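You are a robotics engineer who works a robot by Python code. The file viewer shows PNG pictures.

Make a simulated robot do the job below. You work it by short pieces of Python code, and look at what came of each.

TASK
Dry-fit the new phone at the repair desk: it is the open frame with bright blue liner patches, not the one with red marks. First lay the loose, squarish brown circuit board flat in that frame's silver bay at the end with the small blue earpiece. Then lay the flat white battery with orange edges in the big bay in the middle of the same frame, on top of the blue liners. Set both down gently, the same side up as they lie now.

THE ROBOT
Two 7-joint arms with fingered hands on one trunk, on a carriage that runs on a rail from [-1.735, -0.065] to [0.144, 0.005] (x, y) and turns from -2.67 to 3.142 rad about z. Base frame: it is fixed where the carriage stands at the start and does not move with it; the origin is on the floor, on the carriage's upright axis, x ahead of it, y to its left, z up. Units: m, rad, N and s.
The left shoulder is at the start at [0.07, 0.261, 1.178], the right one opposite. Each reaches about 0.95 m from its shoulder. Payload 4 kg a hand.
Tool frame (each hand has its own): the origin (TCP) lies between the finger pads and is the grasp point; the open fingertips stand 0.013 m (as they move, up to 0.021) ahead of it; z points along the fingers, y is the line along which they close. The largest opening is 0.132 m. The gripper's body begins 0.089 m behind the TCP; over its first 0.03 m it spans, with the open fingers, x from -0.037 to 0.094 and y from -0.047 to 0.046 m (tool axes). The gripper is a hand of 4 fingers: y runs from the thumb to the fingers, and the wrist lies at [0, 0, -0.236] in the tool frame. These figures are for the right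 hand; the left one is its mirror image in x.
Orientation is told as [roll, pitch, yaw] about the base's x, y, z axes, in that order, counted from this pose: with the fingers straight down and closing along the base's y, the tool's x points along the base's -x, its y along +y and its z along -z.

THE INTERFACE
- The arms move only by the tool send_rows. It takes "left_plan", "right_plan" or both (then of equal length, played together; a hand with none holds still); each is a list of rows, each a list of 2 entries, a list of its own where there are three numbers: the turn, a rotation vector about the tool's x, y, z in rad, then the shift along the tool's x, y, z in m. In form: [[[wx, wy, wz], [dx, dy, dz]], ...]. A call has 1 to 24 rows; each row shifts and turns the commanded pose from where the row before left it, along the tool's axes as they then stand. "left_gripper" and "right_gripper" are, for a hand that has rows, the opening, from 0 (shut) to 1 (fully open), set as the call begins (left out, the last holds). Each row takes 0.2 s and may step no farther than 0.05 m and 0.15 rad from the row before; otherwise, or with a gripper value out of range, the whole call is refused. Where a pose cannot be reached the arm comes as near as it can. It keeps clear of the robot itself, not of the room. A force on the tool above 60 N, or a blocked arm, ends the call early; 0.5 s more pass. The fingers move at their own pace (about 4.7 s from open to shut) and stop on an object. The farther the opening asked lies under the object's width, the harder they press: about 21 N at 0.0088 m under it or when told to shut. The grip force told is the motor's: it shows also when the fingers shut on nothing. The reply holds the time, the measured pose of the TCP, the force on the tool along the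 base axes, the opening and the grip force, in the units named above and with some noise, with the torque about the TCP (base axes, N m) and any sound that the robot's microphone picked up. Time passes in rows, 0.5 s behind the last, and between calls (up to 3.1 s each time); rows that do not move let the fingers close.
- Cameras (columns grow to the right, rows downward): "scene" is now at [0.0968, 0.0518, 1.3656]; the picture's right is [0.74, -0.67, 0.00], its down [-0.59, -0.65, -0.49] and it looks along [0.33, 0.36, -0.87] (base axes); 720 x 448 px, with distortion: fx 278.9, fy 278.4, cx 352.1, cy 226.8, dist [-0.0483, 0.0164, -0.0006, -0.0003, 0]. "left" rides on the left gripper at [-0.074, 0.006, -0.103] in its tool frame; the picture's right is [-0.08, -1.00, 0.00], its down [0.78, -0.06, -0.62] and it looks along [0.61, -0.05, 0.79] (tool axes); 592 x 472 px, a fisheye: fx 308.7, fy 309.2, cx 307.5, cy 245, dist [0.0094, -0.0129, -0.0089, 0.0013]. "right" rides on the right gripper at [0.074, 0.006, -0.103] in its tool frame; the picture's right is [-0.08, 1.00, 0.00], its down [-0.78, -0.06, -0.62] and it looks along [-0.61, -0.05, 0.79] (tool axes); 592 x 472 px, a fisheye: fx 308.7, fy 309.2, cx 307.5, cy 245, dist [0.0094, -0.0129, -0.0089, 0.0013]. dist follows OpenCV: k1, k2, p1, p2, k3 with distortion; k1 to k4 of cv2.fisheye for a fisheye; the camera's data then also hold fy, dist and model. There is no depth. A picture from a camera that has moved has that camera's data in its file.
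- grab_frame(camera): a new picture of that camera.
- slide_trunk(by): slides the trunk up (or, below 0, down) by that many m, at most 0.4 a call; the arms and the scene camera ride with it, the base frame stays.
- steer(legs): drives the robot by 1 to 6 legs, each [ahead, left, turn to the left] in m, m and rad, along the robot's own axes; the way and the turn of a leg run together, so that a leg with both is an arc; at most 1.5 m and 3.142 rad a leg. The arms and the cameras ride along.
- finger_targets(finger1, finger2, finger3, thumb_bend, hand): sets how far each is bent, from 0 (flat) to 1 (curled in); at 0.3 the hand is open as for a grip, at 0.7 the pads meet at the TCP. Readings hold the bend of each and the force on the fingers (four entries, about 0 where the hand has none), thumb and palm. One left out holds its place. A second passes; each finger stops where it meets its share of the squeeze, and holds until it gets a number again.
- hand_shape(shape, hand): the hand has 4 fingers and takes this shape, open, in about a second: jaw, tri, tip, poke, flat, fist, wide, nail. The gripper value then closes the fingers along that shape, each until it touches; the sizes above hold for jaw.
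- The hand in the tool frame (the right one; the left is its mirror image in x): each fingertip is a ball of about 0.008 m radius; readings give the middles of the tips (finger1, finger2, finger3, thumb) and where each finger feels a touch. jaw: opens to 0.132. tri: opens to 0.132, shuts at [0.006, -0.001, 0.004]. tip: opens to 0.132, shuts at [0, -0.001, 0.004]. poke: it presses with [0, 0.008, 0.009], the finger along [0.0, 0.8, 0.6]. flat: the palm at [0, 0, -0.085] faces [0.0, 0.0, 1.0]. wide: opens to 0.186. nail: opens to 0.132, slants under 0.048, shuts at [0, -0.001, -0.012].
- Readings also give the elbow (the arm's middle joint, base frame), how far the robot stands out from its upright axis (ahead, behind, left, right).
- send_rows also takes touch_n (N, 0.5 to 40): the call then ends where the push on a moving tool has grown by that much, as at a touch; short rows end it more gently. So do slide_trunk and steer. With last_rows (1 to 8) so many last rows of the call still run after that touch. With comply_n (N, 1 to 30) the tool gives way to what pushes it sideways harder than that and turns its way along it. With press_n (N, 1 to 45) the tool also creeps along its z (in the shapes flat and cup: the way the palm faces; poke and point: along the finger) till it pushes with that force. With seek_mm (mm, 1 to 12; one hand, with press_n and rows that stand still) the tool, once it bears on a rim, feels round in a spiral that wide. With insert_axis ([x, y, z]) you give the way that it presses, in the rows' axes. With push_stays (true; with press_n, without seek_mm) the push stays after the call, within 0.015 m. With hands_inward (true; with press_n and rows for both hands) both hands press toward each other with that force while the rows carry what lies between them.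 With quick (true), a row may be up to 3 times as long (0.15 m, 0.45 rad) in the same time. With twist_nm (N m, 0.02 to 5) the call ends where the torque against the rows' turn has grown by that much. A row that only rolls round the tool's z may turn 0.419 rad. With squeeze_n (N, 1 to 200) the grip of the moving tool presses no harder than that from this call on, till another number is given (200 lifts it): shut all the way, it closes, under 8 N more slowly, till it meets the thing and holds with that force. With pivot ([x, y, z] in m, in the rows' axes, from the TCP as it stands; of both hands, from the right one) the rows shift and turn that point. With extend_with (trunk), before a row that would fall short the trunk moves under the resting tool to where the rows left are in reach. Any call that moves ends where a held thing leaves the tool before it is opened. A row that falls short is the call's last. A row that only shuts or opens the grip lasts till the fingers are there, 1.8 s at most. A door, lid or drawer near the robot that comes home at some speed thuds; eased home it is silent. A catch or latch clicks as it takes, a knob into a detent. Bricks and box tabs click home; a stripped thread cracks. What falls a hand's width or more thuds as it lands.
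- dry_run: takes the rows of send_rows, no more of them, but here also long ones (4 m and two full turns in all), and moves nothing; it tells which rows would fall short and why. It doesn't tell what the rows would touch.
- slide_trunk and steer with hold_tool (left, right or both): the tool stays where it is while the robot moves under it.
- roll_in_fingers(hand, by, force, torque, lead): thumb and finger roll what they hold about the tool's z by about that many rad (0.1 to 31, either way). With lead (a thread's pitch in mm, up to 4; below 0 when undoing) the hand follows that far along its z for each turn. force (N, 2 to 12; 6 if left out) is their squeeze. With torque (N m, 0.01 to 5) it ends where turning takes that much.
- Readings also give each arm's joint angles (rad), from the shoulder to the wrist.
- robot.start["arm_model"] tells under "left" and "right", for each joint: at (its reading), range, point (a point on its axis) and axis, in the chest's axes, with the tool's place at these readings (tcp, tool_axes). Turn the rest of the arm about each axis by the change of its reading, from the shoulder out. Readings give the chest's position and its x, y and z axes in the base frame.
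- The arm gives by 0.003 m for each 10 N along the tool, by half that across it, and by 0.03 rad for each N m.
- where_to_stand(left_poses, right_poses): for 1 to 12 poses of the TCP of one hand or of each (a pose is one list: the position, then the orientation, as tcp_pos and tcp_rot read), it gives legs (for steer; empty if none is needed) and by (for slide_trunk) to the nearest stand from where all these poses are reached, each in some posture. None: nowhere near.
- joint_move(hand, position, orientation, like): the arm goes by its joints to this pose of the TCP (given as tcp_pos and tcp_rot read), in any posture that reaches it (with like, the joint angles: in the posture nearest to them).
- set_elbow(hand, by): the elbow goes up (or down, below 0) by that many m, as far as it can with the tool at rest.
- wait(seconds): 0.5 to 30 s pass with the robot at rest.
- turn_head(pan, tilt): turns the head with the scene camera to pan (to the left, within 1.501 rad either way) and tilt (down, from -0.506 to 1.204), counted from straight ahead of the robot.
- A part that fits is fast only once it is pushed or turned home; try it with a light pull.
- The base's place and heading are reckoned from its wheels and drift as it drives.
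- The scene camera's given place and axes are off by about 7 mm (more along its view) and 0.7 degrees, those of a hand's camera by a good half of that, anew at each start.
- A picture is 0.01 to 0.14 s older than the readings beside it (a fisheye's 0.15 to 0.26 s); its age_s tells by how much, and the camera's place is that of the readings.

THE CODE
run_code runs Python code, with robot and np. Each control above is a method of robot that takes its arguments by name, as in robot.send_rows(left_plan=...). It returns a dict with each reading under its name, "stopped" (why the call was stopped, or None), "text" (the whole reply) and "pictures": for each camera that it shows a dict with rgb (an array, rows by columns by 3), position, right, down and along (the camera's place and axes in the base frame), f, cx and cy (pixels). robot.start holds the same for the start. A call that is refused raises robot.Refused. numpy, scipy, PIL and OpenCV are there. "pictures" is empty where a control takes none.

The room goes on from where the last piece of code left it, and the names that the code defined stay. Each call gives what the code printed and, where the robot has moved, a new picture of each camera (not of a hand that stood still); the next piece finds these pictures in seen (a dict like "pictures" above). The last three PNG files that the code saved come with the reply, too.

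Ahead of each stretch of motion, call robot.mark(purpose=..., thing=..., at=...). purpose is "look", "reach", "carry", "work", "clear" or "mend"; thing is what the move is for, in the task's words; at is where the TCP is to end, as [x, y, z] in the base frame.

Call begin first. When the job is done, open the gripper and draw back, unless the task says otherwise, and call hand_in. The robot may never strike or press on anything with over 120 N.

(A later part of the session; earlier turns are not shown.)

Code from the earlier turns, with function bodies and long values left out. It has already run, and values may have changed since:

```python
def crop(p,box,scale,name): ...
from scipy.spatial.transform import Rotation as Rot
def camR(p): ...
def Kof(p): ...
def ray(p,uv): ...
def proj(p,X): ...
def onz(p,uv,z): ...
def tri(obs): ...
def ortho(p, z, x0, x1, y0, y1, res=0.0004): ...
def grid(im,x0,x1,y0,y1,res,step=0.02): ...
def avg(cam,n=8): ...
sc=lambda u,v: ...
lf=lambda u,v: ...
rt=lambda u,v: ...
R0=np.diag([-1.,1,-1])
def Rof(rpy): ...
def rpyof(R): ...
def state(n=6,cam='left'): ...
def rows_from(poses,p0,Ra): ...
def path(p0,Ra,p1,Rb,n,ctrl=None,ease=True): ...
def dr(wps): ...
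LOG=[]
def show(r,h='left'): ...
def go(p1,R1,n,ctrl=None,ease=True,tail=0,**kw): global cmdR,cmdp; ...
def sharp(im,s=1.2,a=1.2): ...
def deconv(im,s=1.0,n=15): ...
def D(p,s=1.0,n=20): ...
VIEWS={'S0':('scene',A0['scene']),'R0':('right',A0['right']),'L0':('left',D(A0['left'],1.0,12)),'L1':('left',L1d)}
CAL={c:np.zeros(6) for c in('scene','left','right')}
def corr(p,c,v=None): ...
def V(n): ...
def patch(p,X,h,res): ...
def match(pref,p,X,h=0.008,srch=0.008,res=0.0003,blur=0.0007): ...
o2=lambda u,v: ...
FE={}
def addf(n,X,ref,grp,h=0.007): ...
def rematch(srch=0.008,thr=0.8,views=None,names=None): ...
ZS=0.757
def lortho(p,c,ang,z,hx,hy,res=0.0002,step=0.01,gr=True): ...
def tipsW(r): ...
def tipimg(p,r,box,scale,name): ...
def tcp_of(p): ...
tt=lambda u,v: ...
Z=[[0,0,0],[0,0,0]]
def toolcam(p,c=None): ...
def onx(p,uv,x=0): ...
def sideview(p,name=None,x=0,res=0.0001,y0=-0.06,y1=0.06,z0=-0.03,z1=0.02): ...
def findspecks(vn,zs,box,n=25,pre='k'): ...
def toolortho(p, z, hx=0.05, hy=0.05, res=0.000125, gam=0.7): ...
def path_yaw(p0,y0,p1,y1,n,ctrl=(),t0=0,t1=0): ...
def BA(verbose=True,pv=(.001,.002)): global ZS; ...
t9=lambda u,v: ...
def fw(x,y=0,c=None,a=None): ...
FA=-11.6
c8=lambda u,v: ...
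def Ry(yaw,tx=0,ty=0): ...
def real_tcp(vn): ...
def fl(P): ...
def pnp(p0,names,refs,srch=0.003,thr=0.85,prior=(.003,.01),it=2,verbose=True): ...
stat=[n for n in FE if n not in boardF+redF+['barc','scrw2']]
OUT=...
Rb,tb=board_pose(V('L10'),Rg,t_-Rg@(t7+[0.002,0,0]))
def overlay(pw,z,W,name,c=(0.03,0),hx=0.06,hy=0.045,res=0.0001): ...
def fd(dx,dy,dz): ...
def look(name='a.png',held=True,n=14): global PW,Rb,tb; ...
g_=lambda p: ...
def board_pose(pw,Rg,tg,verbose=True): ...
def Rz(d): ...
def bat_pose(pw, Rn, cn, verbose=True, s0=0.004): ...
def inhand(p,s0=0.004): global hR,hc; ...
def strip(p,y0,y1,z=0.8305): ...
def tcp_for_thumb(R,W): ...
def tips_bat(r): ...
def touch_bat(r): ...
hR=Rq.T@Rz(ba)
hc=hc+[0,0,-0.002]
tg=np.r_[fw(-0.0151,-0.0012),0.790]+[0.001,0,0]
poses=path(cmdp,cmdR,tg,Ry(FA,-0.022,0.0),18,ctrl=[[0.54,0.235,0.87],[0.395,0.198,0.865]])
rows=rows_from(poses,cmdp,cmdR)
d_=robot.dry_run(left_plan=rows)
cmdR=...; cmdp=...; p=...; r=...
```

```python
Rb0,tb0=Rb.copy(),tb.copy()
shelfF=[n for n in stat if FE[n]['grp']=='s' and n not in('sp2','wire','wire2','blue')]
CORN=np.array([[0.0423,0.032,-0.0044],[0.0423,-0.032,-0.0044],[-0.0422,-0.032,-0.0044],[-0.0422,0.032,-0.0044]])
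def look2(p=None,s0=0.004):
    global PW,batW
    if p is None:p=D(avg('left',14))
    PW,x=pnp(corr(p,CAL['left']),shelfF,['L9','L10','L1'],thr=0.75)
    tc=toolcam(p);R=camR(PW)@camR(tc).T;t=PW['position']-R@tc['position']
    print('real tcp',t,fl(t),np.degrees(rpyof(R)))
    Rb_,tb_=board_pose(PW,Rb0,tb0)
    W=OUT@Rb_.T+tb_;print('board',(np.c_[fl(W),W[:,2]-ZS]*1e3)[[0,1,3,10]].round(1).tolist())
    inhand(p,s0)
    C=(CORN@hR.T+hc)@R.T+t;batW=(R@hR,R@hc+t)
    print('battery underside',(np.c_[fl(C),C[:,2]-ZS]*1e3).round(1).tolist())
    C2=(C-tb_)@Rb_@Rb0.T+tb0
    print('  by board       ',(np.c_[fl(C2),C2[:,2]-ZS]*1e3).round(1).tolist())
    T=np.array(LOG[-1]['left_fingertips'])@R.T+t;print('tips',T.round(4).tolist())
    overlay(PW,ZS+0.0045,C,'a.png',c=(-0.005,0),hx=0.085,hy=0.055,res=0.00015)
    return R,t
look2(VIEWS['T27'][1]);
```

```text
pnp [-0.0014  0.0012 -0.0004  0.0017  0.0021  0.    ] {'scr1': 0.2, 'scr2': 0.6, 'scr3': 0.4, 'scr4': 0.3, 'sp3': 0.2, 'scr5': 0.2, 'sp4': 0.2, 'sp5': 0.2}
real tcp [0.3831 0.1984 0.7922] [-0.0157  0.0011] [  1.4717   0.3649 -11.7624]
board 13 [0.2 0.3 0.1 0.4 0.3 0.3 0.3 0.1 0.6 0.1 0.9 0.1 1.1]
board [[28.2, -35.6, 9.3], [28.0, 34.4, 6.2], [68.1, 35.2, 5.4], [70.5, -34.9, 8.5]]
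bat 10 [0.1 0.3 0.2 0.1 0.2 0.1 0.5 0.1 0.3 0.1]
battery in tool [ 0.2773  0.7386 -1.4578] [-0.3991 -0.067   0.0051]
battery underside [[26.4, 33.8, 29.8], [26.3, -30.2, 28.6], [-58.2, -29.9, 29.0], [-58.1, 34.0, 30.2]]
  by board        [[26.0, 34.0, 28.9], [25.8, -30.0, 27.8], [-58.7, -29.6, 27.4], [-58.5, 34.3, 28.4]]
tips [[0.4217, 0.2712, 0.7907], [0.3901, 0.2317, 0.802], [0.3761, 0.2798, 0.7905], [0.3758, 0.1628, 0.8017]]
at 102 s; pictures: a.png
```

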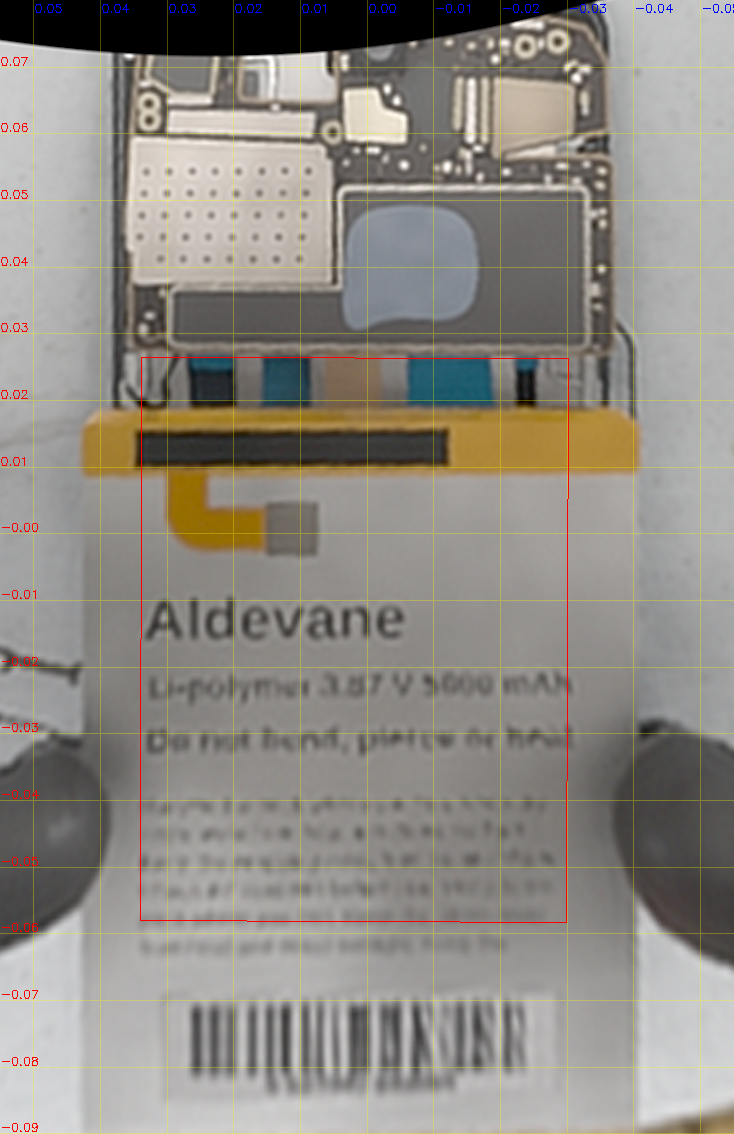

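```python
r=go(cmdp+fd(0.0006,-0.0022,-0.0175),Ry(FA+0.1,-0.022,-0.003),5)
look2();
```

```text
stopped: None t 103.6
  left_tcp_pos [0.3833, 0.195, 0.7743]
  left_tcp_rot [0.025, 0.009, -0.207]
  left_wrist_force [0.3, 0.1, -1.1]
  left_ft_torque [-0.05, 0.0, -0.03]
  left_gripper_width 0.0521
  left_grip_force 12.1
  left_shape nail
  left_bend [0.25, 0.57, 0.26, 0.42]
  left_finger forces [0.1, 10.8, 0.0, 0.0, 10.4, 0.0]
  left_fingertips [[-0.023, 0.0791, 0.0034], [0.0, 0.0343, -0.0089], [0.0234, 0.0782, 0.0039], [0.0, -0.036, -0.0104]]
  left_touch [None, [0.001, 0.031, 0.0], None, [0.0005, -0.0317, 0.0008]]
  left_joint angles [0.93, 0.808, -1.3, 2.073, -2.056, 1.618, -0.579]
  left_elbow [0.2993, 0.5105, 1.0183]
  left joints allow a turn about the tool's z of [2.618, -3.84]
  chest position [-0.0002, 0.0001, 1.1788]
pnp [-0.0014 -0.0002 -0.0003  0.0039  0.0005  0.0028] {'scr2': 0.5, 'scr3': 0.4, 'scr4': 0.3, 'sp3': 0.0, 'scr5': 0.2, 'sp4': 0.3, 'sp5': 0.3}
real tcp [0.3826 0.1948 0.7741] [-0.0155 -0.0024] [  1.4658   0.3915 -11.7996]
board 9 [0.1 0.2 0.2 0.2 0.1 0.1 0.6 1.1 0.2]
board [[28.4, -35.6, 9.6], [28.1, 34.4, 6.7], [68.2, 35.3, 5.6], [70.6, -34.8, 8.4]]
bat 10 [0.2 0.2 0.3 0.1 0.2 0.1 0.2 0.2 0.2 0. ]
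battery in tool [ 0.2867  0.7332 -1.4281] [-0.4461 -0.0082  0.0167]
battery underside [[26.6, 30.2, 11.4], [26.4, -33.8, 10.3], [-58.1, -33.5, 10.9], [-57.9, 30.5, 12.0]]
  by board        [[26.3, 30.3, 10.1], [26.0, -33.6, 9.3], [-58.5, -33.1, 8.2], [-58.2, 30.8, 9.0]]
tips [[0.4213, 0.2676, 0.7725], [0.3896, 0.2282, 0.7838], [0.3756, 0.2762, 0.7723], [0.3752, 0.1593, 0.7835]]
at 104 s; pictures: scene, left, a.png
```

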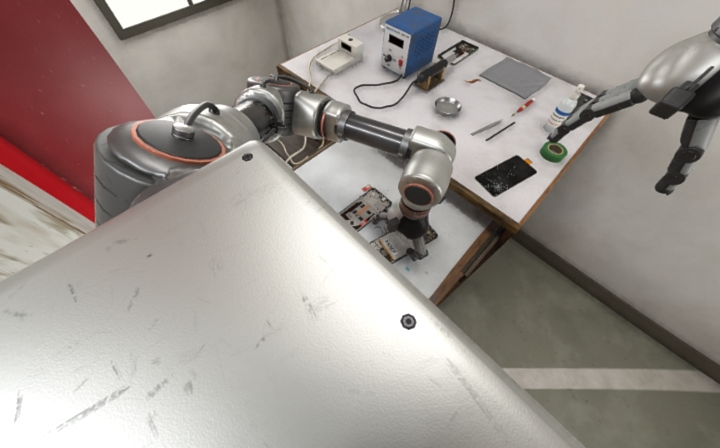

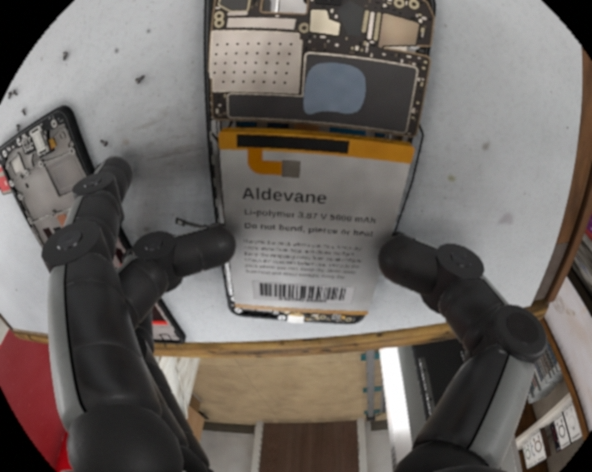

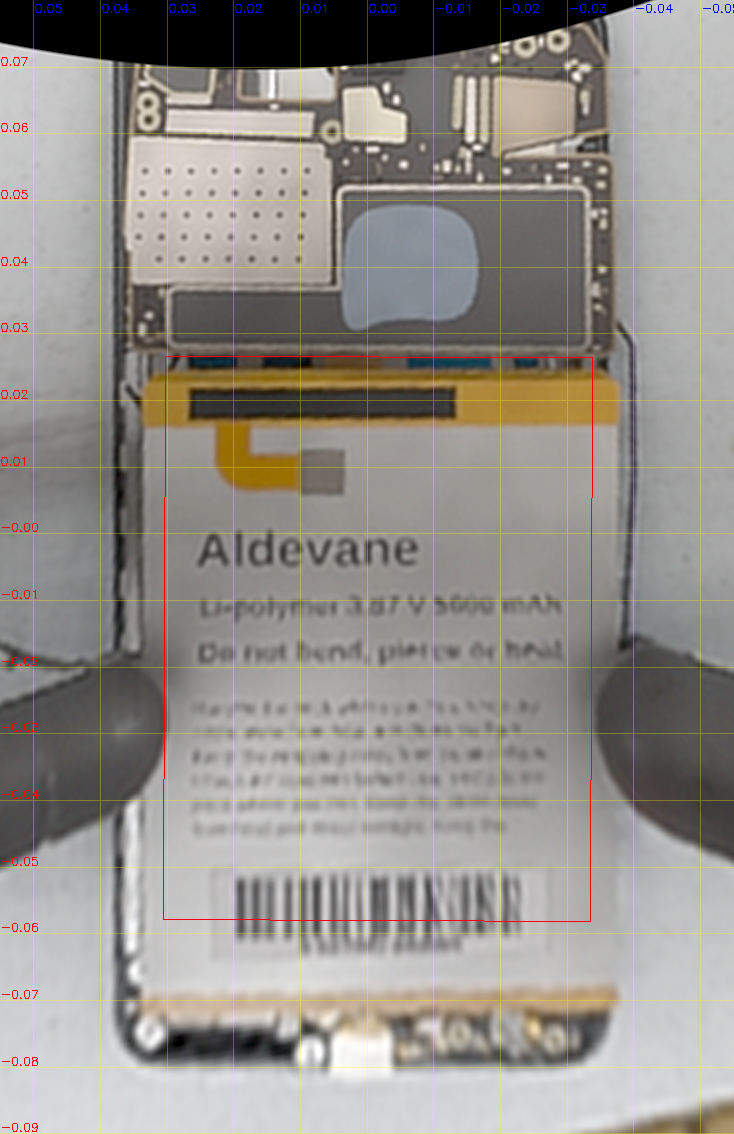

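```python
sh=(cmdR.T@fd(0.0007,0.0016,0)/2).tolist()
r=robot.send_rows(left_plan=[[[0,0,-0.001],sh]]*2+[Z]*11,press_n=1.5);show(r)
look2();print(touch_bat(r))
```

```text
stopped: None t 106.4
  left_tcp_pos [0.3842, 0.1937, 0.7689]
  left_tcp_rot [0.025, 0.009, -0.207]
  left_wrist_force [-0.4, -0.3, 0.2]
  left_mean force [0.11, 0.04, -0.47]
  left_ft_torque [0.05, -0.04, -0.03]
  left_gripper_width 0.0521
  left_grip_force 11.8
  left_shape nail
  left_bend [0.25, 0.57, 0.26, 0.42]
  left_finger forces [0.5, 10.9, 0.0, 0.0, 11.6, 0.0]
  left_fingertips [[-0.023, 0.0791, 0.0034], [0.0, 0.0343, -0.0089], [0.0234, 0.0782, 0.0039], [0.0, -0.036, -0.0104]]
  left_touch [[-0.0232, 0.0791, 0.0112], [0.0004, 0.0318, 0.0], None, [0.0011, -0.0313, -0.0004]]
  left_joint angles [0.923, 0.812, -1.304, 2.063, -2.063, 1.607, -0.588]
  left_elbow [0.2971, 0.5079, 1.0155]
  left joints allow a turn about the tool's z of [2.618, -3.84]
  chest position [-0.0003, 0.0001, 1.1788]
  right_mean force [0.05, -0.13, -0.02]
pnp [-0.0025 -0.0001  0.0005  0.0027 -0.0004 -0.0011] {'scr2': 0.4, 'scr4': 0.1, 'sp3': 0.1, 'scr5': 0.3, 'sp4': 0.3, 'sp5': 0.4}
real tcp [0.3841 0.1964 0.7687] [-0.0142 -0.0005] [  1.4802   0.3433 -11.8143]
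board 11 [0.3 0.3 0.2 0.2 0.3 0.3 0.2 0.3 0.6 1.2 0.3]
board [[28.3, -35.6, 9.3], [28.1, 34.3, 6.8], [68.2, 35.2, 5.8], [70.5, -34.9, 8.3]]
bat 10 [0.3 0.2 0.3 0.2 0.2 0.1 0.1 0.2 0.3 0. ]
battery in tool [ 0.3402  0.7383 -1.3514] [-0.4029  0.0961  0.0072]
battery underside [[27.8, 32.1, 6.0], [27.6, -31.9, 4.8], [-56.9, -31.6, 5.5], [-56.7, 32.4, 6.7]]
  by board        [[27.6, 32.2, 4.6], [27.3, -31.8, 4.1], [-57.2, -31.3, 3.5], [-56.9, 32.7, 4.0]]
tips [[0.4229, 0.2692, 0.7672], [0.3912, 0.2298, 0.7785], [0.3773, 0.2778, 0.767], [0.3768, 0.1609, 0.7782]]
[array([ 23.6,  78.4, -12. ]), array([-0.1, 31.1, -1.1]), None, array([ -0.8, -32. ,  -1.2])]
at 106 s; pictures: scene, left, a.png
```

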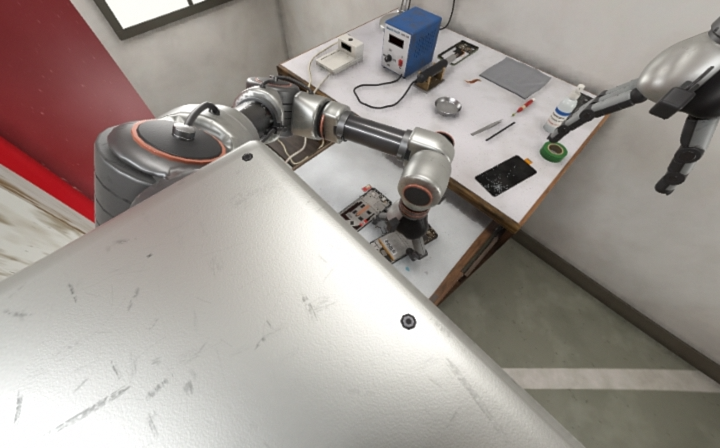

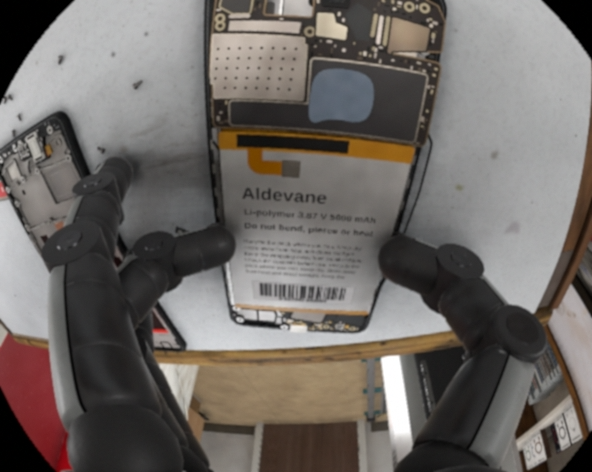

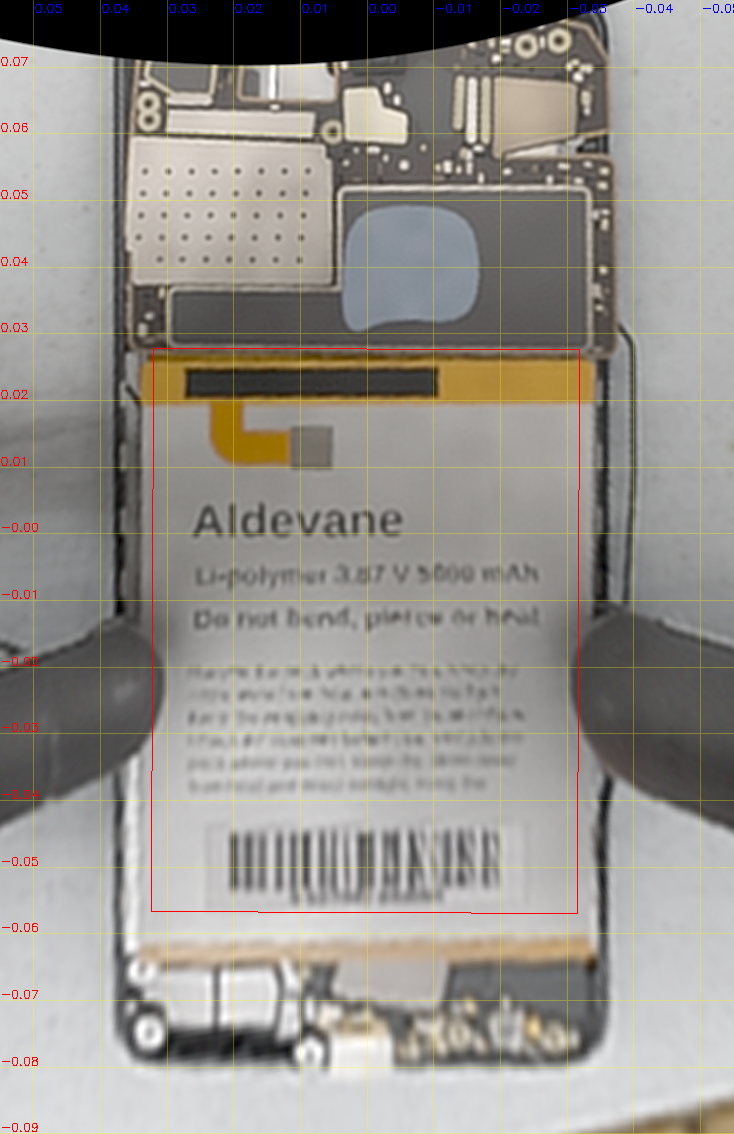

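```python
r=robot.send_rows(left_plan=[Z]*4,squeeze_n=5);show(r)
look2();print(touch_bat(r))
```

```text
stopped: None t 107.7
  left_tcp_pos [0.3842, 0.1938, 0.769]
  left_tcp_rot [0.025, 0.008, -0.21]
  left_wrist_force [-0.1, 0.5, 0.7]
  left_mean force [0.33, 0.27, 1.36]
  left_ft_torque [-0.02, 0.01, 0.0]
  left_gripper_width 0.0521
  left_grip_force 5.1
  left_shape nail
  left_bend [0.25, 0.57, 0.25, 0.42]
  left_finger forces [0.2, 6.2, 0.0, 0.0, 7.8, 0.0]
  left_fingertips [[-0.023, 0.0791, 0.0034], [0.0, 0.0343, -0.0089], [0.0229, 0.0794, 0.0036], [0.0002, -0.0359, -0.0093]]
  left_touch [None, [0.0005, 0.0309, -0.0005], None, [0.0006, -0.0344, -0.0005]]
  left_joint angles [0.923, 0.812, -1.304, 2.063, -2.063, 1.606, -0.59]
  left_elbow [0.2983, 0.5099, 1.0175]
  left joints allow a turn about the tool's z of [2.618, -3.84]
  chest position [-0.0003, 0.0001, 1.1788]
  right_mean force [-0.18, 0.29, 0.12]
pnp [-0.0026 -0.0002  0.0004  0.0021 -0.0004 -0.0014] {'scr2': 0.4, 'scr4': 0.0, 'sp3': 0.1, 'scr5': 0.2, 'sp4': 0.3, 'sp5': 0.4}
real tcp [0.3842 0.1966 0.769 ] [-0.0142 -0.0004] [  1.4291   0.396  -11.7987]
board 10 [0.3 0.3 0.1 0.3 0.2 0.2 0.2 0.5 1.2 0.3]
board [[28.3, -35.6, 9.5], [28.1, 34.4, 7.3], [68.2, 35.2, 6.1], [70.6, -34.9, 8.3]]
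bat 10 [0.2 0.2 0.3 0.2 0.2 0.1 0.1 0.1 0.2 0.1]
battery in tool [ 0.3689  0.5075 -1.286 ] [0.0435 0.1033 0.0986]
battery underside [[27.7, 32.1, 6.4], [27.6, -31.8, 4.7], [-56.9, -31.7, 5.5], [-56.8, 32.3, 7.1]]
  by board        [[27.5, 32.2, 4.5], [27.3, -31.8, 3.8], [-57.2, -31.5, 2.8], [-57.0, 32.5, 3.5]]
tips [[0.4229, 0.2694, 0.7674], [0.3912, 0.2299, 0.7787], [0.378, 0.279, 0.7675], [0.3767, 0.1612, 0.7774]]
[None, array([-0.1, 30.4, -0.8]), None, array([ -0.3, -34.9,  -0.8])]
at 108 s; pictures: scene, a.png
```

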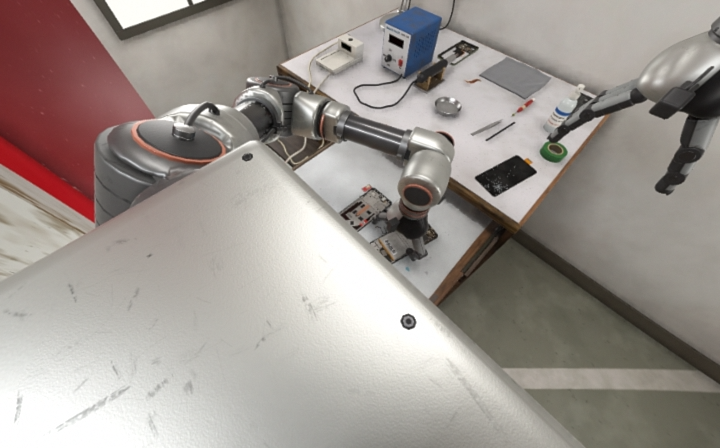

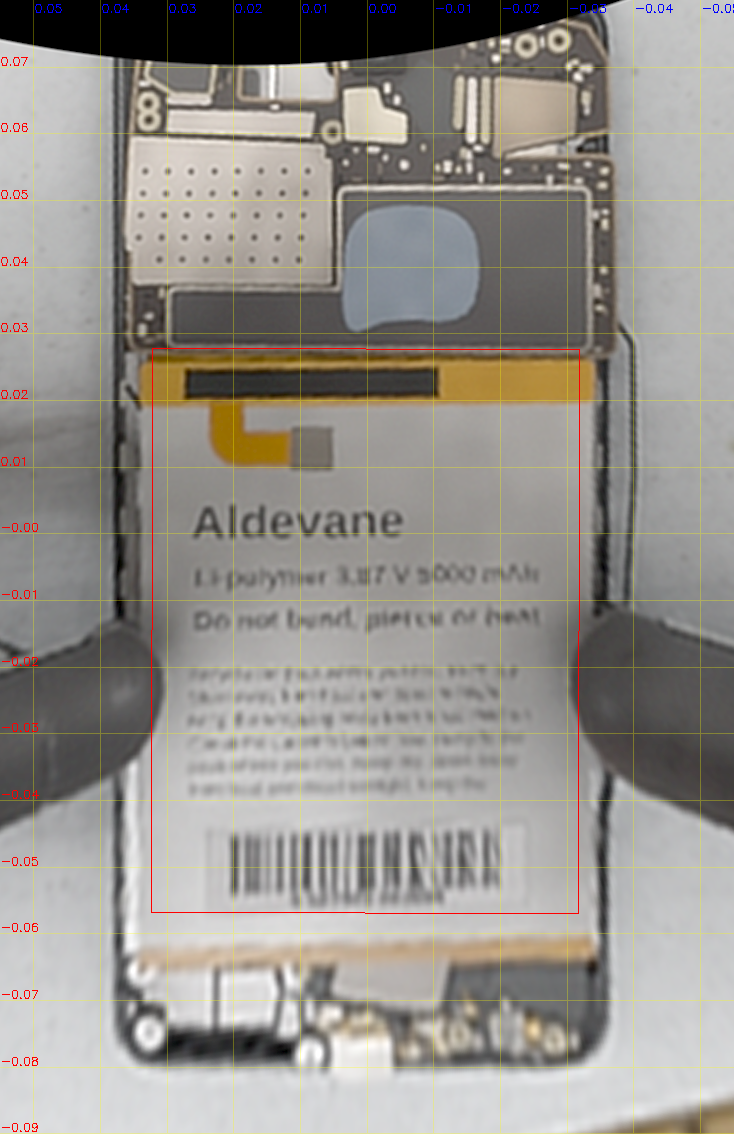

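```python
r=robot.finger_targets(finger1=0.0,finger3=0.0,hand='left');show(r)
look2();print(touch_bat(r))
```

```text
stopped: None t 108.6
  left_tcp_pos [0.3842, 0.1938, 0.7688]
  left_tcp_rot [0.025, 0.008, -0.21]
  left_wrist_force [0.5, -0.2, 1.1]
  left_mean force [0.09, 0.34, 0.96]
  left_ft_torque [-0.05, 0.0, 0.04]
  left_gripper_width 0.1137
  left_grip_force 5.7
  left_shape fingers
  left_bend [0.14, 0.57, 0.15, 0.42]
  left_finger forces [0.1, 4.7, 0.0, 0.1, 6.2, 0.0]
  left_fingertips [[-0.0219, 0.0896, -0.0026], [-0.0001, 0.0341, -0.0094], [0.0229, 0.0889, -0.0024], [0.0002, -0.0359, -0.0093]]
  left_touch [None, [0.0004, 0.0313, 0.0003], None, [0.0012, -0.0325, -0.0007]]
  left_joint angles [0.923, 0.813, -1.304, 2.063, -2.061, 1.606, -0.59]
  left_elbow [0.2983, 0.5099, 1.0175]
  chest position [-0.0003, 0.0001, 1.1788]
  right_mean force [-0.17, -0.05, -0.27]
pnp [-0.0023 -0.      0.0007  0.0035 -0.001  -0.0012] {'scr2': 0.4, 'scr4': 0.1, 'sp3': 0.2, 'scr5': 0.1, 'sp4': 0.3, 'sp5': 0.4}
real tcp [0.3841 0.1965 0.7686] [-0.0143 -0.0005] [  1.4104   0.3269 -11.8126]
board 11 [0.3 0.3 0.1 0.2 0.2 0.3 0.4 0.2 0.6 1.2 0.3]
board [[28.2, -35.7, 9.2], [28.1, 34.2, 6.2], [68.1, 35.1, 5.2], [70.5, -35.0, 8.2]]
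bat 10 [0.2 0.2 0.3 0.2 0.1 0.1 0.1 0.1 0.2 0.2]
battery in tool [ 0.3538  0.4757 -1.4125] [-0.1381  0.0804  0.1085]
battery underside [[27.7, 32.0, 6.1], [27.5, -32.0, 4.7], [-56.9, -31.9, 5.3], [-56.8, 32.1, 6.7]]
  by board        [[27.5, 32.2, 5.3], [27.3, -31.7, 4.1], [-57.2, -31.5, 3.5], [-57.0, 32.5, 4.7]]
tips [[0.4239, 0.2796, 0.7733], [0.3912, 0.2296, 0.7788], [0.3799, 0.2881, 0.7733], [0.3765, 0.1612, 0.777]]
[None, array([ 0. , 30.8, -1.6]), None, array([ -0.9, -33. ,  -0.8])]
at 109 s; pictures: scene, left, a.png
```

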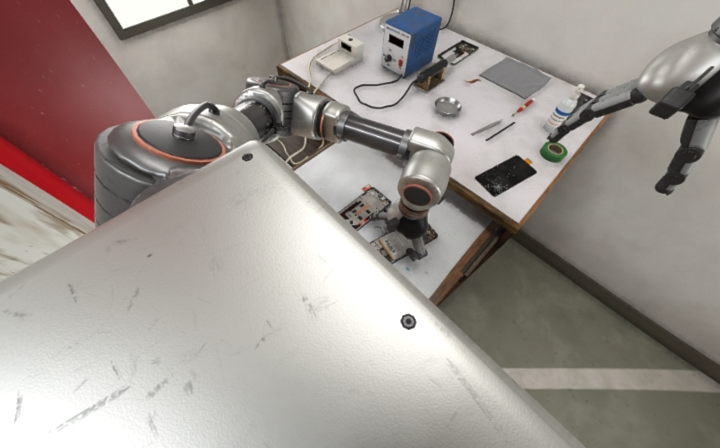

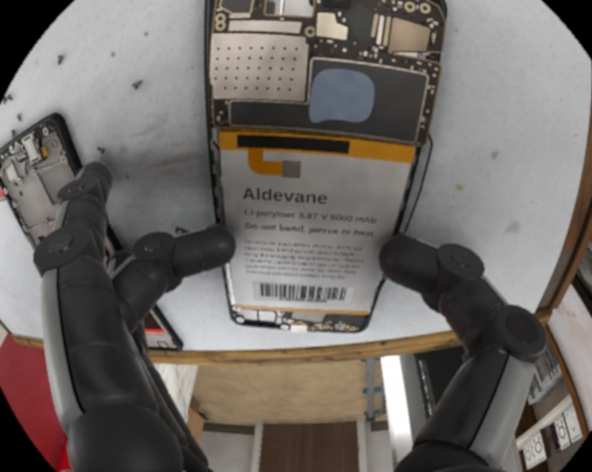

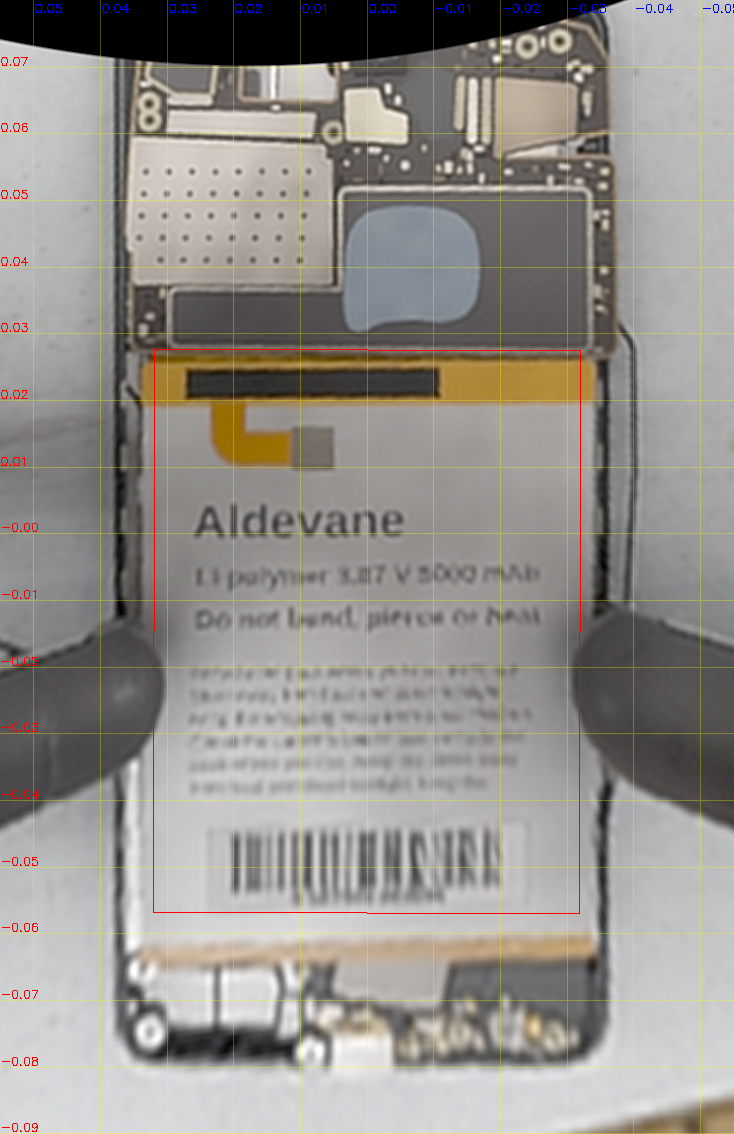

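```python
r=robot.send_rows(left_plan=[Z]*2+[[[0.0075,0,0],[0,0,0]]]*6,pivot=[0,-0.037,0.0005],touch_n=2);show(r)
look2();print(touch_bat(r))
```

```text
stopped: stopped in row 6 (left hand): the held thing left the tool; the commanded pose is now the measured one t 109.9
  left_tcp_pos [0.3853, 0.1959, 0.7685]
  left_tcp_rot [-0.003, 0.003, -0.209]
  left_wrist_force [-0.2, 1.5, 1.5]
  left_ft_torque [-0.02, 0.03, 0.02]
  left_gripper_width 0.1164
  left_grip_force 5.7
  left_shape fingers
  left_bend [0.11, 0.57, 0.11, 0.42]
  left_finger forces [0.1, 4.5, 0.4, 0.1, 6.3, 0.0]
  left_fingertips [[-0.023, 0.0933, -0.0039], [-0.0001, 0.0341, -0.0094], [0.0226, 0.0937, -0.0048], [0.0001, -0.0359, -0.0108]]
  left_touch [None, [-0.0007, 0.031, 0.0003], [0.0224, 0.0942, 0.0025], [0.002, -0.0327, 0.0002]]
  left_joint angles [0.911, 0.831, -1.295, 2.063, -2.053, 1.571, -0.607]
  left_elbow [0.2931, 0.5143, 1.0201]
  left joints allow a turn about the tool's z of [2.443, -3.84]
  chest position [-0.0004, -0.0, 1.1788]
  stopped in row 6 (left hand) the held thing left the tool; the commanded pose is now the measured one
pnp [ 0.0011 -0.0013  0.0002 -0.0041 -0.0105 -0.0074] {'scr2': 0.4, 'scr4': 0.1, 'scr5': 0.4, 'sp4': 0.2, 'sp5': 0.2}
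real tcp [0.3842 0.1964 0.7681] [-0.0142 -0.0005] [  0.5069   0.4959 -11.8368]
board 11 [0.3 0.3 0.1 0.2 0.2 0.2 0.3 0.2 0.6 1.2 0.3]
board [[28.3, -35.7, 9.3], [28.1, 34.3, 6.8], [68.2, 35.2, 5.6], [70.6, -34.9, 8.1]]
bat 10 [0.3 0.1 0.2 0.2 0.2 0.1 0.1 0.1 0.2 0.2]
battery in tool [ 0.3733  0.5274 -1.466 ] [-0.2837 -0.331   0.0983]
battery underside [[27.8, 31.9, 5.3], [27.7, -32.1, 5.0], [-56.8, -31.9, 5.3], [-56.7, 32.1, 5.5]]
  by board        [[27.6, 32.1, 3.9], [27.3, -31.9, 4.3], [-57.1, -31.5, 2.8], [-56.9, 32.4, 2.4]]
tips [[0.4259, 0.283, 0.7727], [0.3913, 0.2297, 0.7778], [0.3813, 0.2927, 0.774], [0.3768, 0.1612, 0.7786]]
[None, array([ 1.1, 30.5, -1.6]), array([-21.9,  93.7,  -3.4]), array([ -1.7, -33.2,  -1.8])]
at 110 s; pictures: scene, left, a.png
```

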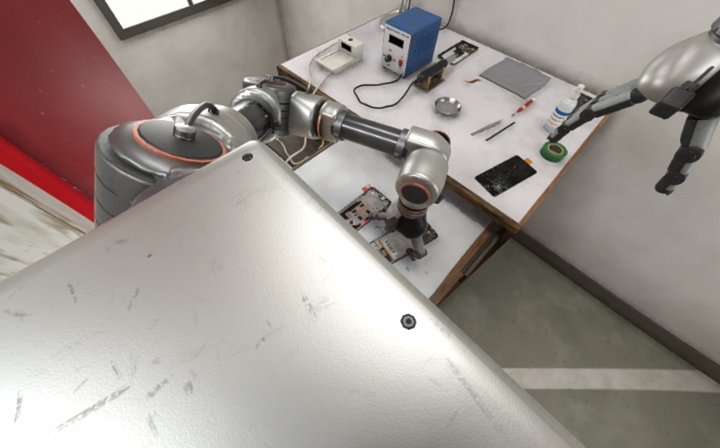

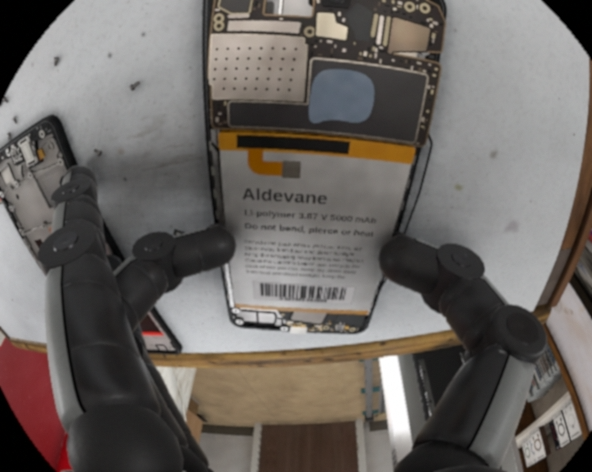

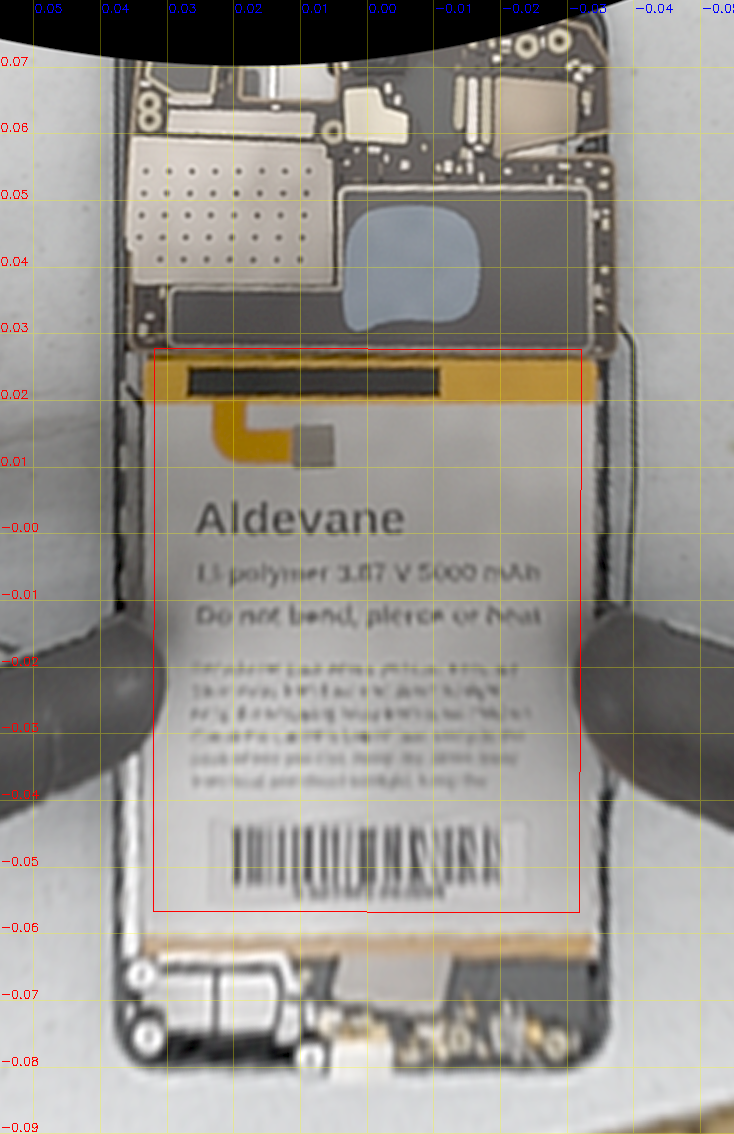

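```python
r=robot.finger_targets(finger1=0.0,finger3=0.0,hand='left');print(r['left_fingertips'],r['left_finger forces'])
if r['left_finger forces'][1]>1:
    r=robot.send_rows(left_plan=[[[0.0065,0,0],[0,0,0]]]*4,pivot=[0,-0.037,0.0005],touch_n=2)
show(r)
look2();print(touch_bat(r))
```

```text
[[-0.0224, 0.1003, -0.01], [-0.0001, 0.0341, -0.0094], [0.0234, 0.1011, -0.011], [0.0002, -0.0367, -0.0104]] [0.1, 3.6, 0.1, 0.1, 4.4, 0.1]
stopped: stopped in row 4 (left hand): the force on the tool changed by as much as was asked; the commanded pose now lies on the row's line, as far along as the tool got t 112.2
  left_tcp_pos [0.3854, 0.196, 0.7681]
  left_tcp_rot [-0.018, 0.003, -0.208]
  left_wrist_force [-0.5, 0.7, 0.2]
  left_ft_torque [-0.03, 0.06, 0.03]
  left_gripper_width 0.1241
  left_grip_force 4.2
  left_shape fingers
  left_bend [0.03, 0.57, 0.02, 0.42]
  left_finger forces [0.1, 4.1, 0.1, 0.0, 4.3, 0.2]
  left_fingertips [[-0.0224, 0.1003, -0.01], [-0.0001, 0.0341, -0.0094], [0.0234, 0.1011, -0.011], [0.0002, -0.0367, -0.0104]]
  left_touch [None, [-0.0008, 0.0306, -0.0005], None, [0.002, -0.0343, 0.0007]]
  left_joint angles [0.908, 0.838, -1.29, 2.061, -2.044, 1.557, -0.616]
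  left_elbow [0.2879, 0.5174, 1.0198]
  left joints allow a turn about the tool's z of [2.443, -4.014]
  chest position [-0.0004, 0.0002, 1.1787]
  stopped in row 4 (left hand) the force on the tool changed by as much as was asked; the commanded pose now lies on the row's line, as far along as the tool got
pnp [-0.0022 -0.0004 -0.0003  0.0016  0.0016 -0.0001] {'scr2': 0.5, 'scr4': 0.1, 'sp3': 0.1, 'scr5': 0.3, 'sp4': 0.3, 'sp5': 0.4}
real tcp [0.3843 0.1963 0.7672] [-0.0141 -0.0006] [ -1.013    0.1638 -11.7917]
board 12 [0.3 0.2 0.4 0.1 0.3 0.3 0.3 0.4 0.2 0.5 1.2 0.2]
board [[28.4, -35.9, 9.3], [28.2, 34.1, 6.2], [68.3, 34.9, 5.4], [70.6, -35.2, 8.4]]
bat 10 [0.2 0.1 0.3 0.3 0.2 0.1 0.2 0.  0.2 0.1]
battery in tool [ 0.422  -0.2377 -1.7209] [ 0.2961 -2.0123  0.0468]
battery underside [[28.0, 31.0, 5.5], [27.8, -33.0, 6.3], [-56.6, -32.8, 3.6], [-56.5, 31.2, 2.8]]
  by board        [[27.7, 31.4, 4.7], [27.4, -32.6, 5.7], [-57.0, -32.3, 2.0], [-56.7, 31.7, 1.0]]
tips [[0.4267, 0.2901, 0.7754], [0.3914, 0.2298, 0.776], [0.3821, 0.3002, 0.7765], [0.3766, 0.1606, 0.7782]]
[None, array([ 1.2, 30.8, -1.4]), None, array([ -1.7, -34.1,  -2.2])]
at 112 s; pictures: scene, left, a.png
```

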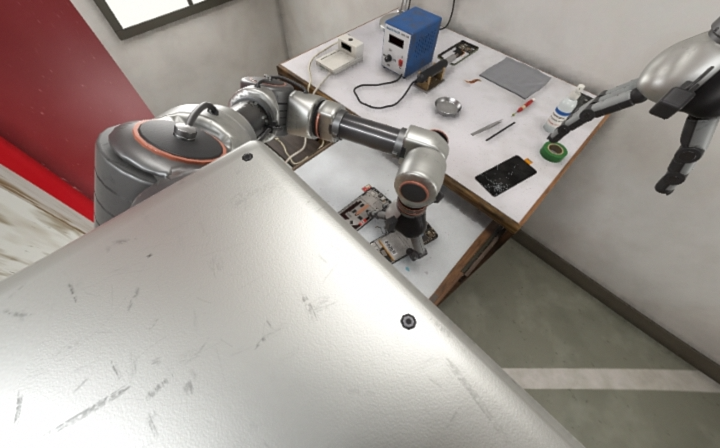

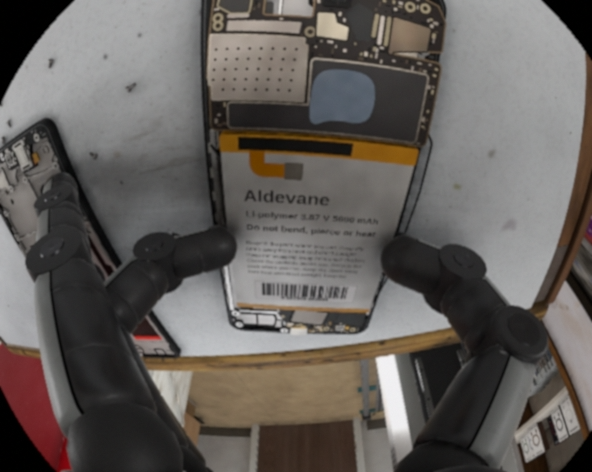

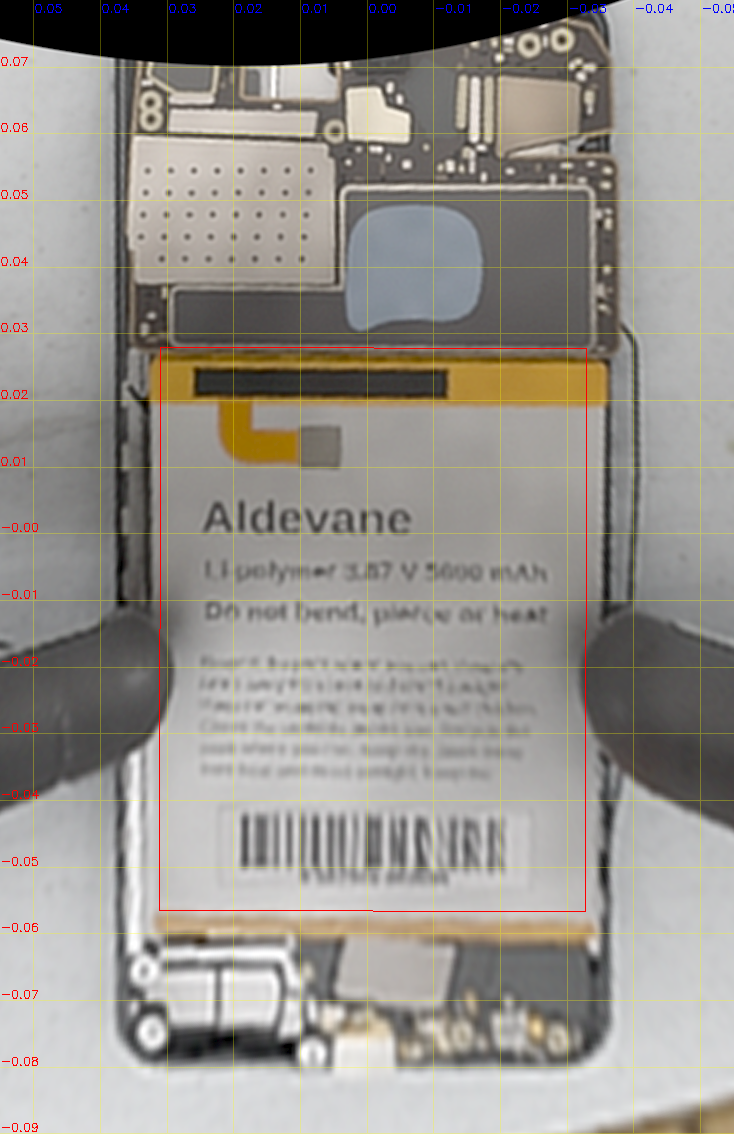

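```python
robot.mark(purpose='clear',thing='white battery with orange edges',at=[0.385,0.196,0.80])
r=robot.send_rows(left_plan=[Z,Z,[[0,0,0],[0,0,-0.001]],[[0,0,0],[0,0,-0.001]]],left_gripper=0.056/0.132);show(r)
hc=hc+[0,0,0.003]
look2(s0=0.005);print(touch_bat(r))
```

```text
stopped: None t 113.9
  left_tcp_pos [0.3842, 0.1955, 0.7706]
  left_tcp_rot [-0.019, 0.004, -0.209]
  left_wrist_force [1.4, 1.8, 2.0]
  left_ft_torque [-0.1, 0.02, 0.0]
  left_gripper_width 0.0552
  left_grip_force 0.0
  left_shape nail
  left_bend [0.05, 0.55, 0.03, 0.42]
  left_finger forces [0.1, 0.0, 0.1, 0.0, 2.2, 0.0]
  left_fingertips [[-0.0226, 0.0979, -0.0077], [0.0001, 0.0359, -0.0071], [0.0223, 0.0998, -0.0086], [-0.0002, -0.0404, -0.0069]]
  left_touch [None, None, None, [0.0058, -0.0392, 0.0028]]
  left_joint angles [0.911, 0.84, -1.288, 2.066, -2.039, 1.562, -0.614]
  left_elbow [0.2902, 0.5178, 1.0209]
  left joints allow a turn about the tool's z of [2.443, -3.84]
  chest position [-0.0004, 0.0002, 1.1787]
pnp [-0.0005 -0.0013  0.0007 -0.0044  0.0013 -0.0008] {'scr2': 0.5, 'scr4': 0.3, 'scr5': 0.1, 'sp4': 0.2, 'sp5': 0.1}
real tcp [0.3839 0.196  0.7701] [-0.0144 -0.001 ] [ -1.0919   0.4391 -11.7833]
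board 12 [0.3 0.2 0.3 0.1 0.1 0.2 0.3 0.3 0.2 0.6 1.2 0.2]
board [[28.4, -37.0, 9.3], [27.5, 33.0, 6.2], [67.6, 34.2, 5.2], [70.6, -35.8, 8.2]]
bat 10 [0.2 0.1 0.3 0.3 0.1 0.  0.1 0.1 0.2 0.1]
battery in tool [ 0.3557 -1.0868  1.2311] [ 1.3089 -1.9285  0.6071]
battery underside [[27.4, 30.2, 5.7], [27.9, -33.8, 5.5], [-56.6, -34.4, 3.3], [-57.1, 29.6, 3.5]]
  by board        [[27.7, 31.7, 4.9], [27.5, -32.3, 4.8], [-56.9, -32.0, 1.3], [-56.7, 32.0, 1.4]]
tips [[0.4261, 0.2873, 0.7757], [0.3912, 0.2313, 0.7765], [0.3825, 0.2984, 0.7769], [0.3759, 0.1565, 0.7777]]
[None, None, None, array([ -5.9, -38.1,  -0.5])]
at 114 s; pictures: scene, left, a.png
```

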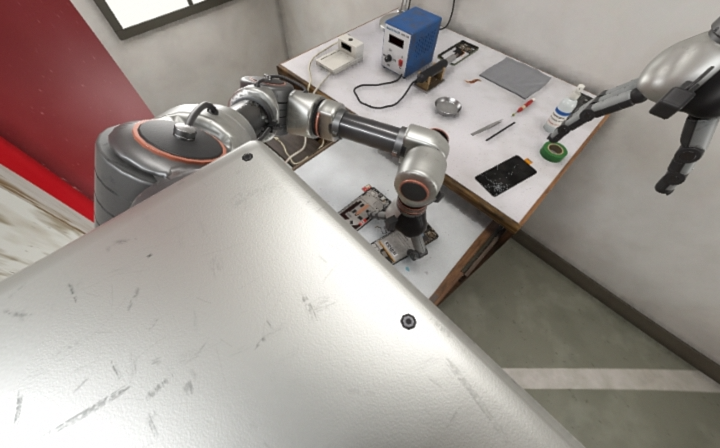

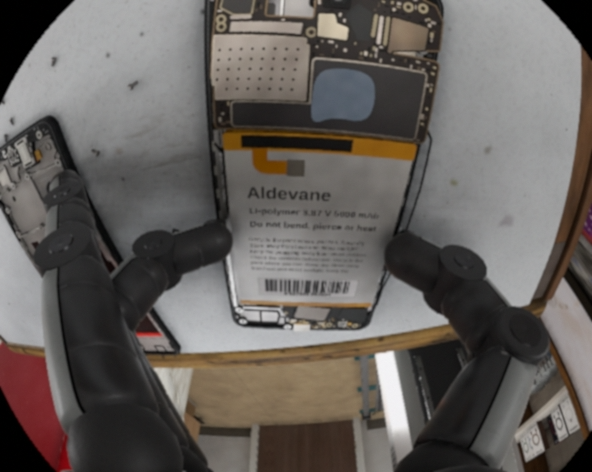

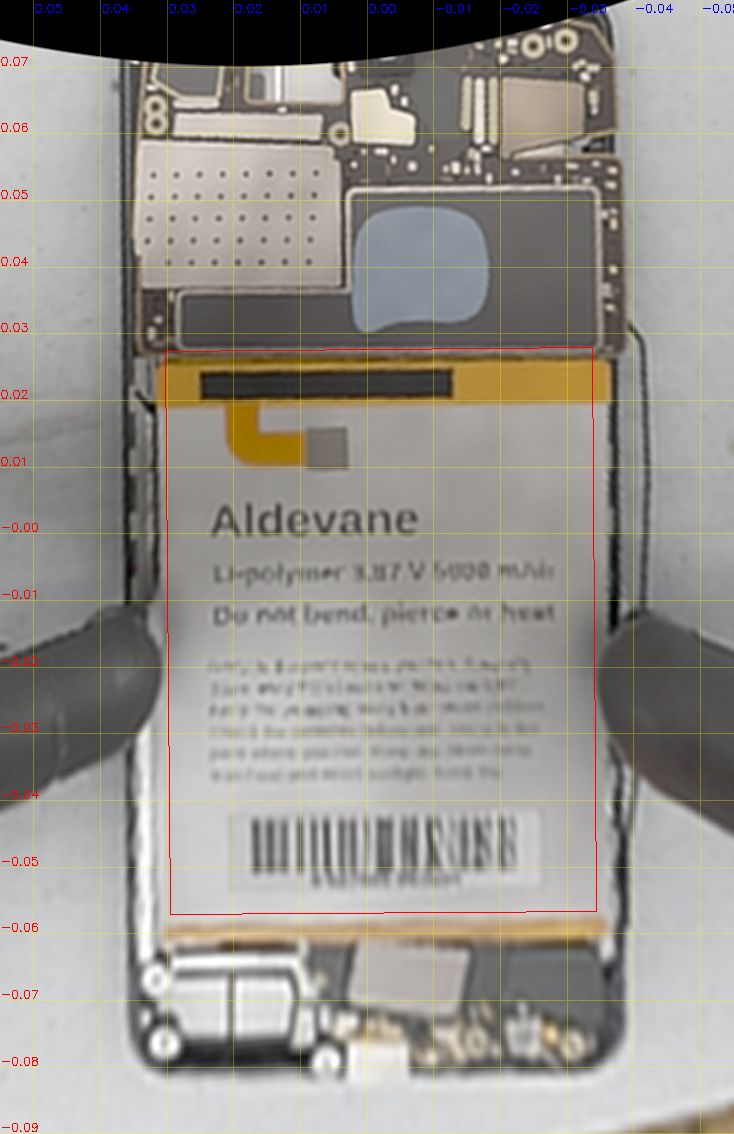

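```python
cmdp=np.array([0.3850,0.1955,0.7702]);cmdR=Rof([-0.019,0.004,-0.207])
r=go(cmdp+[0,0,0.03],Ry(FA,0,0),6,ctrl=[cmdp+[0,0,0.004]])
hc=np.array([0.0,-0.001,0.031]);hR=R0@Rot.from_euler('xyz',[0.2,-1.7,0.4],degrees=True).as_matrix()
look2(s0=0.006)
crop(g_(PW),(180,0,460,310),4,'b.png')
```

```text
stopped: None t 115.5
  left_tcp_pos [0.3855, 0.1951, 0.8013]
  left_tcp_rot [-0.01, -0.002, -0.206]
  left_wrist_force [1.1, 0.1, -0.4]
  left_ft_torque [0.0, -0.04, 0.01]
  left_gripper_width 0.0559
  left_grip_force 0.1
  left_shape nail
  left_bend [0.01, 0.55, 0.01, 0.42]
  left_finger forces [0.1, 0.0, 0.1, 0.0, 0.1, 0.0]
  left_fingertips [[-0.0235, 0.1013, -0.0108], [0.0001, 0.0359, -0.0071], [0.0228, 0.1032, -0.0116], [0.0002, -0.038, -0.0071]]
  left_joint angles [0.955, 0.84, -1.26, 2.107, -1.993, 1.62, -0.586]
  left_elbow [0.2983, 0.5168, 1.0305]
  left joints allow a turn about the tool's z of [2.443, -3.84]
  chest position [-0.0003, 0.0001, 1.1788]
pnp [-0.0011 -0.0014  0.0024  0.0052  0.      0.0001] {'scr1': 0.3, 'scr2': 0.4, 'scr3': 0.3, 'scr4': 0.3, 'sp3': 0.2, 'scr5': 0.2, 'sp4': 0.2, 'sp5': 0.2}
real tcp [0.3843 0.1956 0.7972] [-0.014  -0.0013] [ -0.5609  -0.3452 -11.8592]
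board 13 [0.2 0.3 0.1 0.1 0.2 0.3 0.2 0.3 0.2 0.  0.5 0.8 0.4]
board [[28.1, -37.7, 9.1], [27.0, 32.3, 6.4], [67.1, 33.7, 5.5], [70.3, -36.4, 8.2]]
bat 10 [0.2 0.2 0.2 0.2 0.1 0.1 0.1 0.1 0.1 0.1]
battery in tool [ 1.4545 -1.4377 29.016 ] [ 0.8046 -1.3732  0.9529]
battery underside [[26.8, 29.5, 5.3], [27.6, -34.5, 5.0], [-56.9, -35.5, 2.5], [-57.7, 28.5, 2.7]]
  by board        [[27.6, 31.7, 4.3], [27.5, -32.3, 4.5], [-56.9, -32.1, 1.1], [-56.8, 31.9, 0.8]]
tips [[0.4281, 0.29, 0.8072], [0.3915, 0.2309, 0.804], [0.3831, 0.3014, 0.8077], [0.3762, 0.1586, 0.8047]]
at 116 s; pictures: scene, left, a.png, b.png
```

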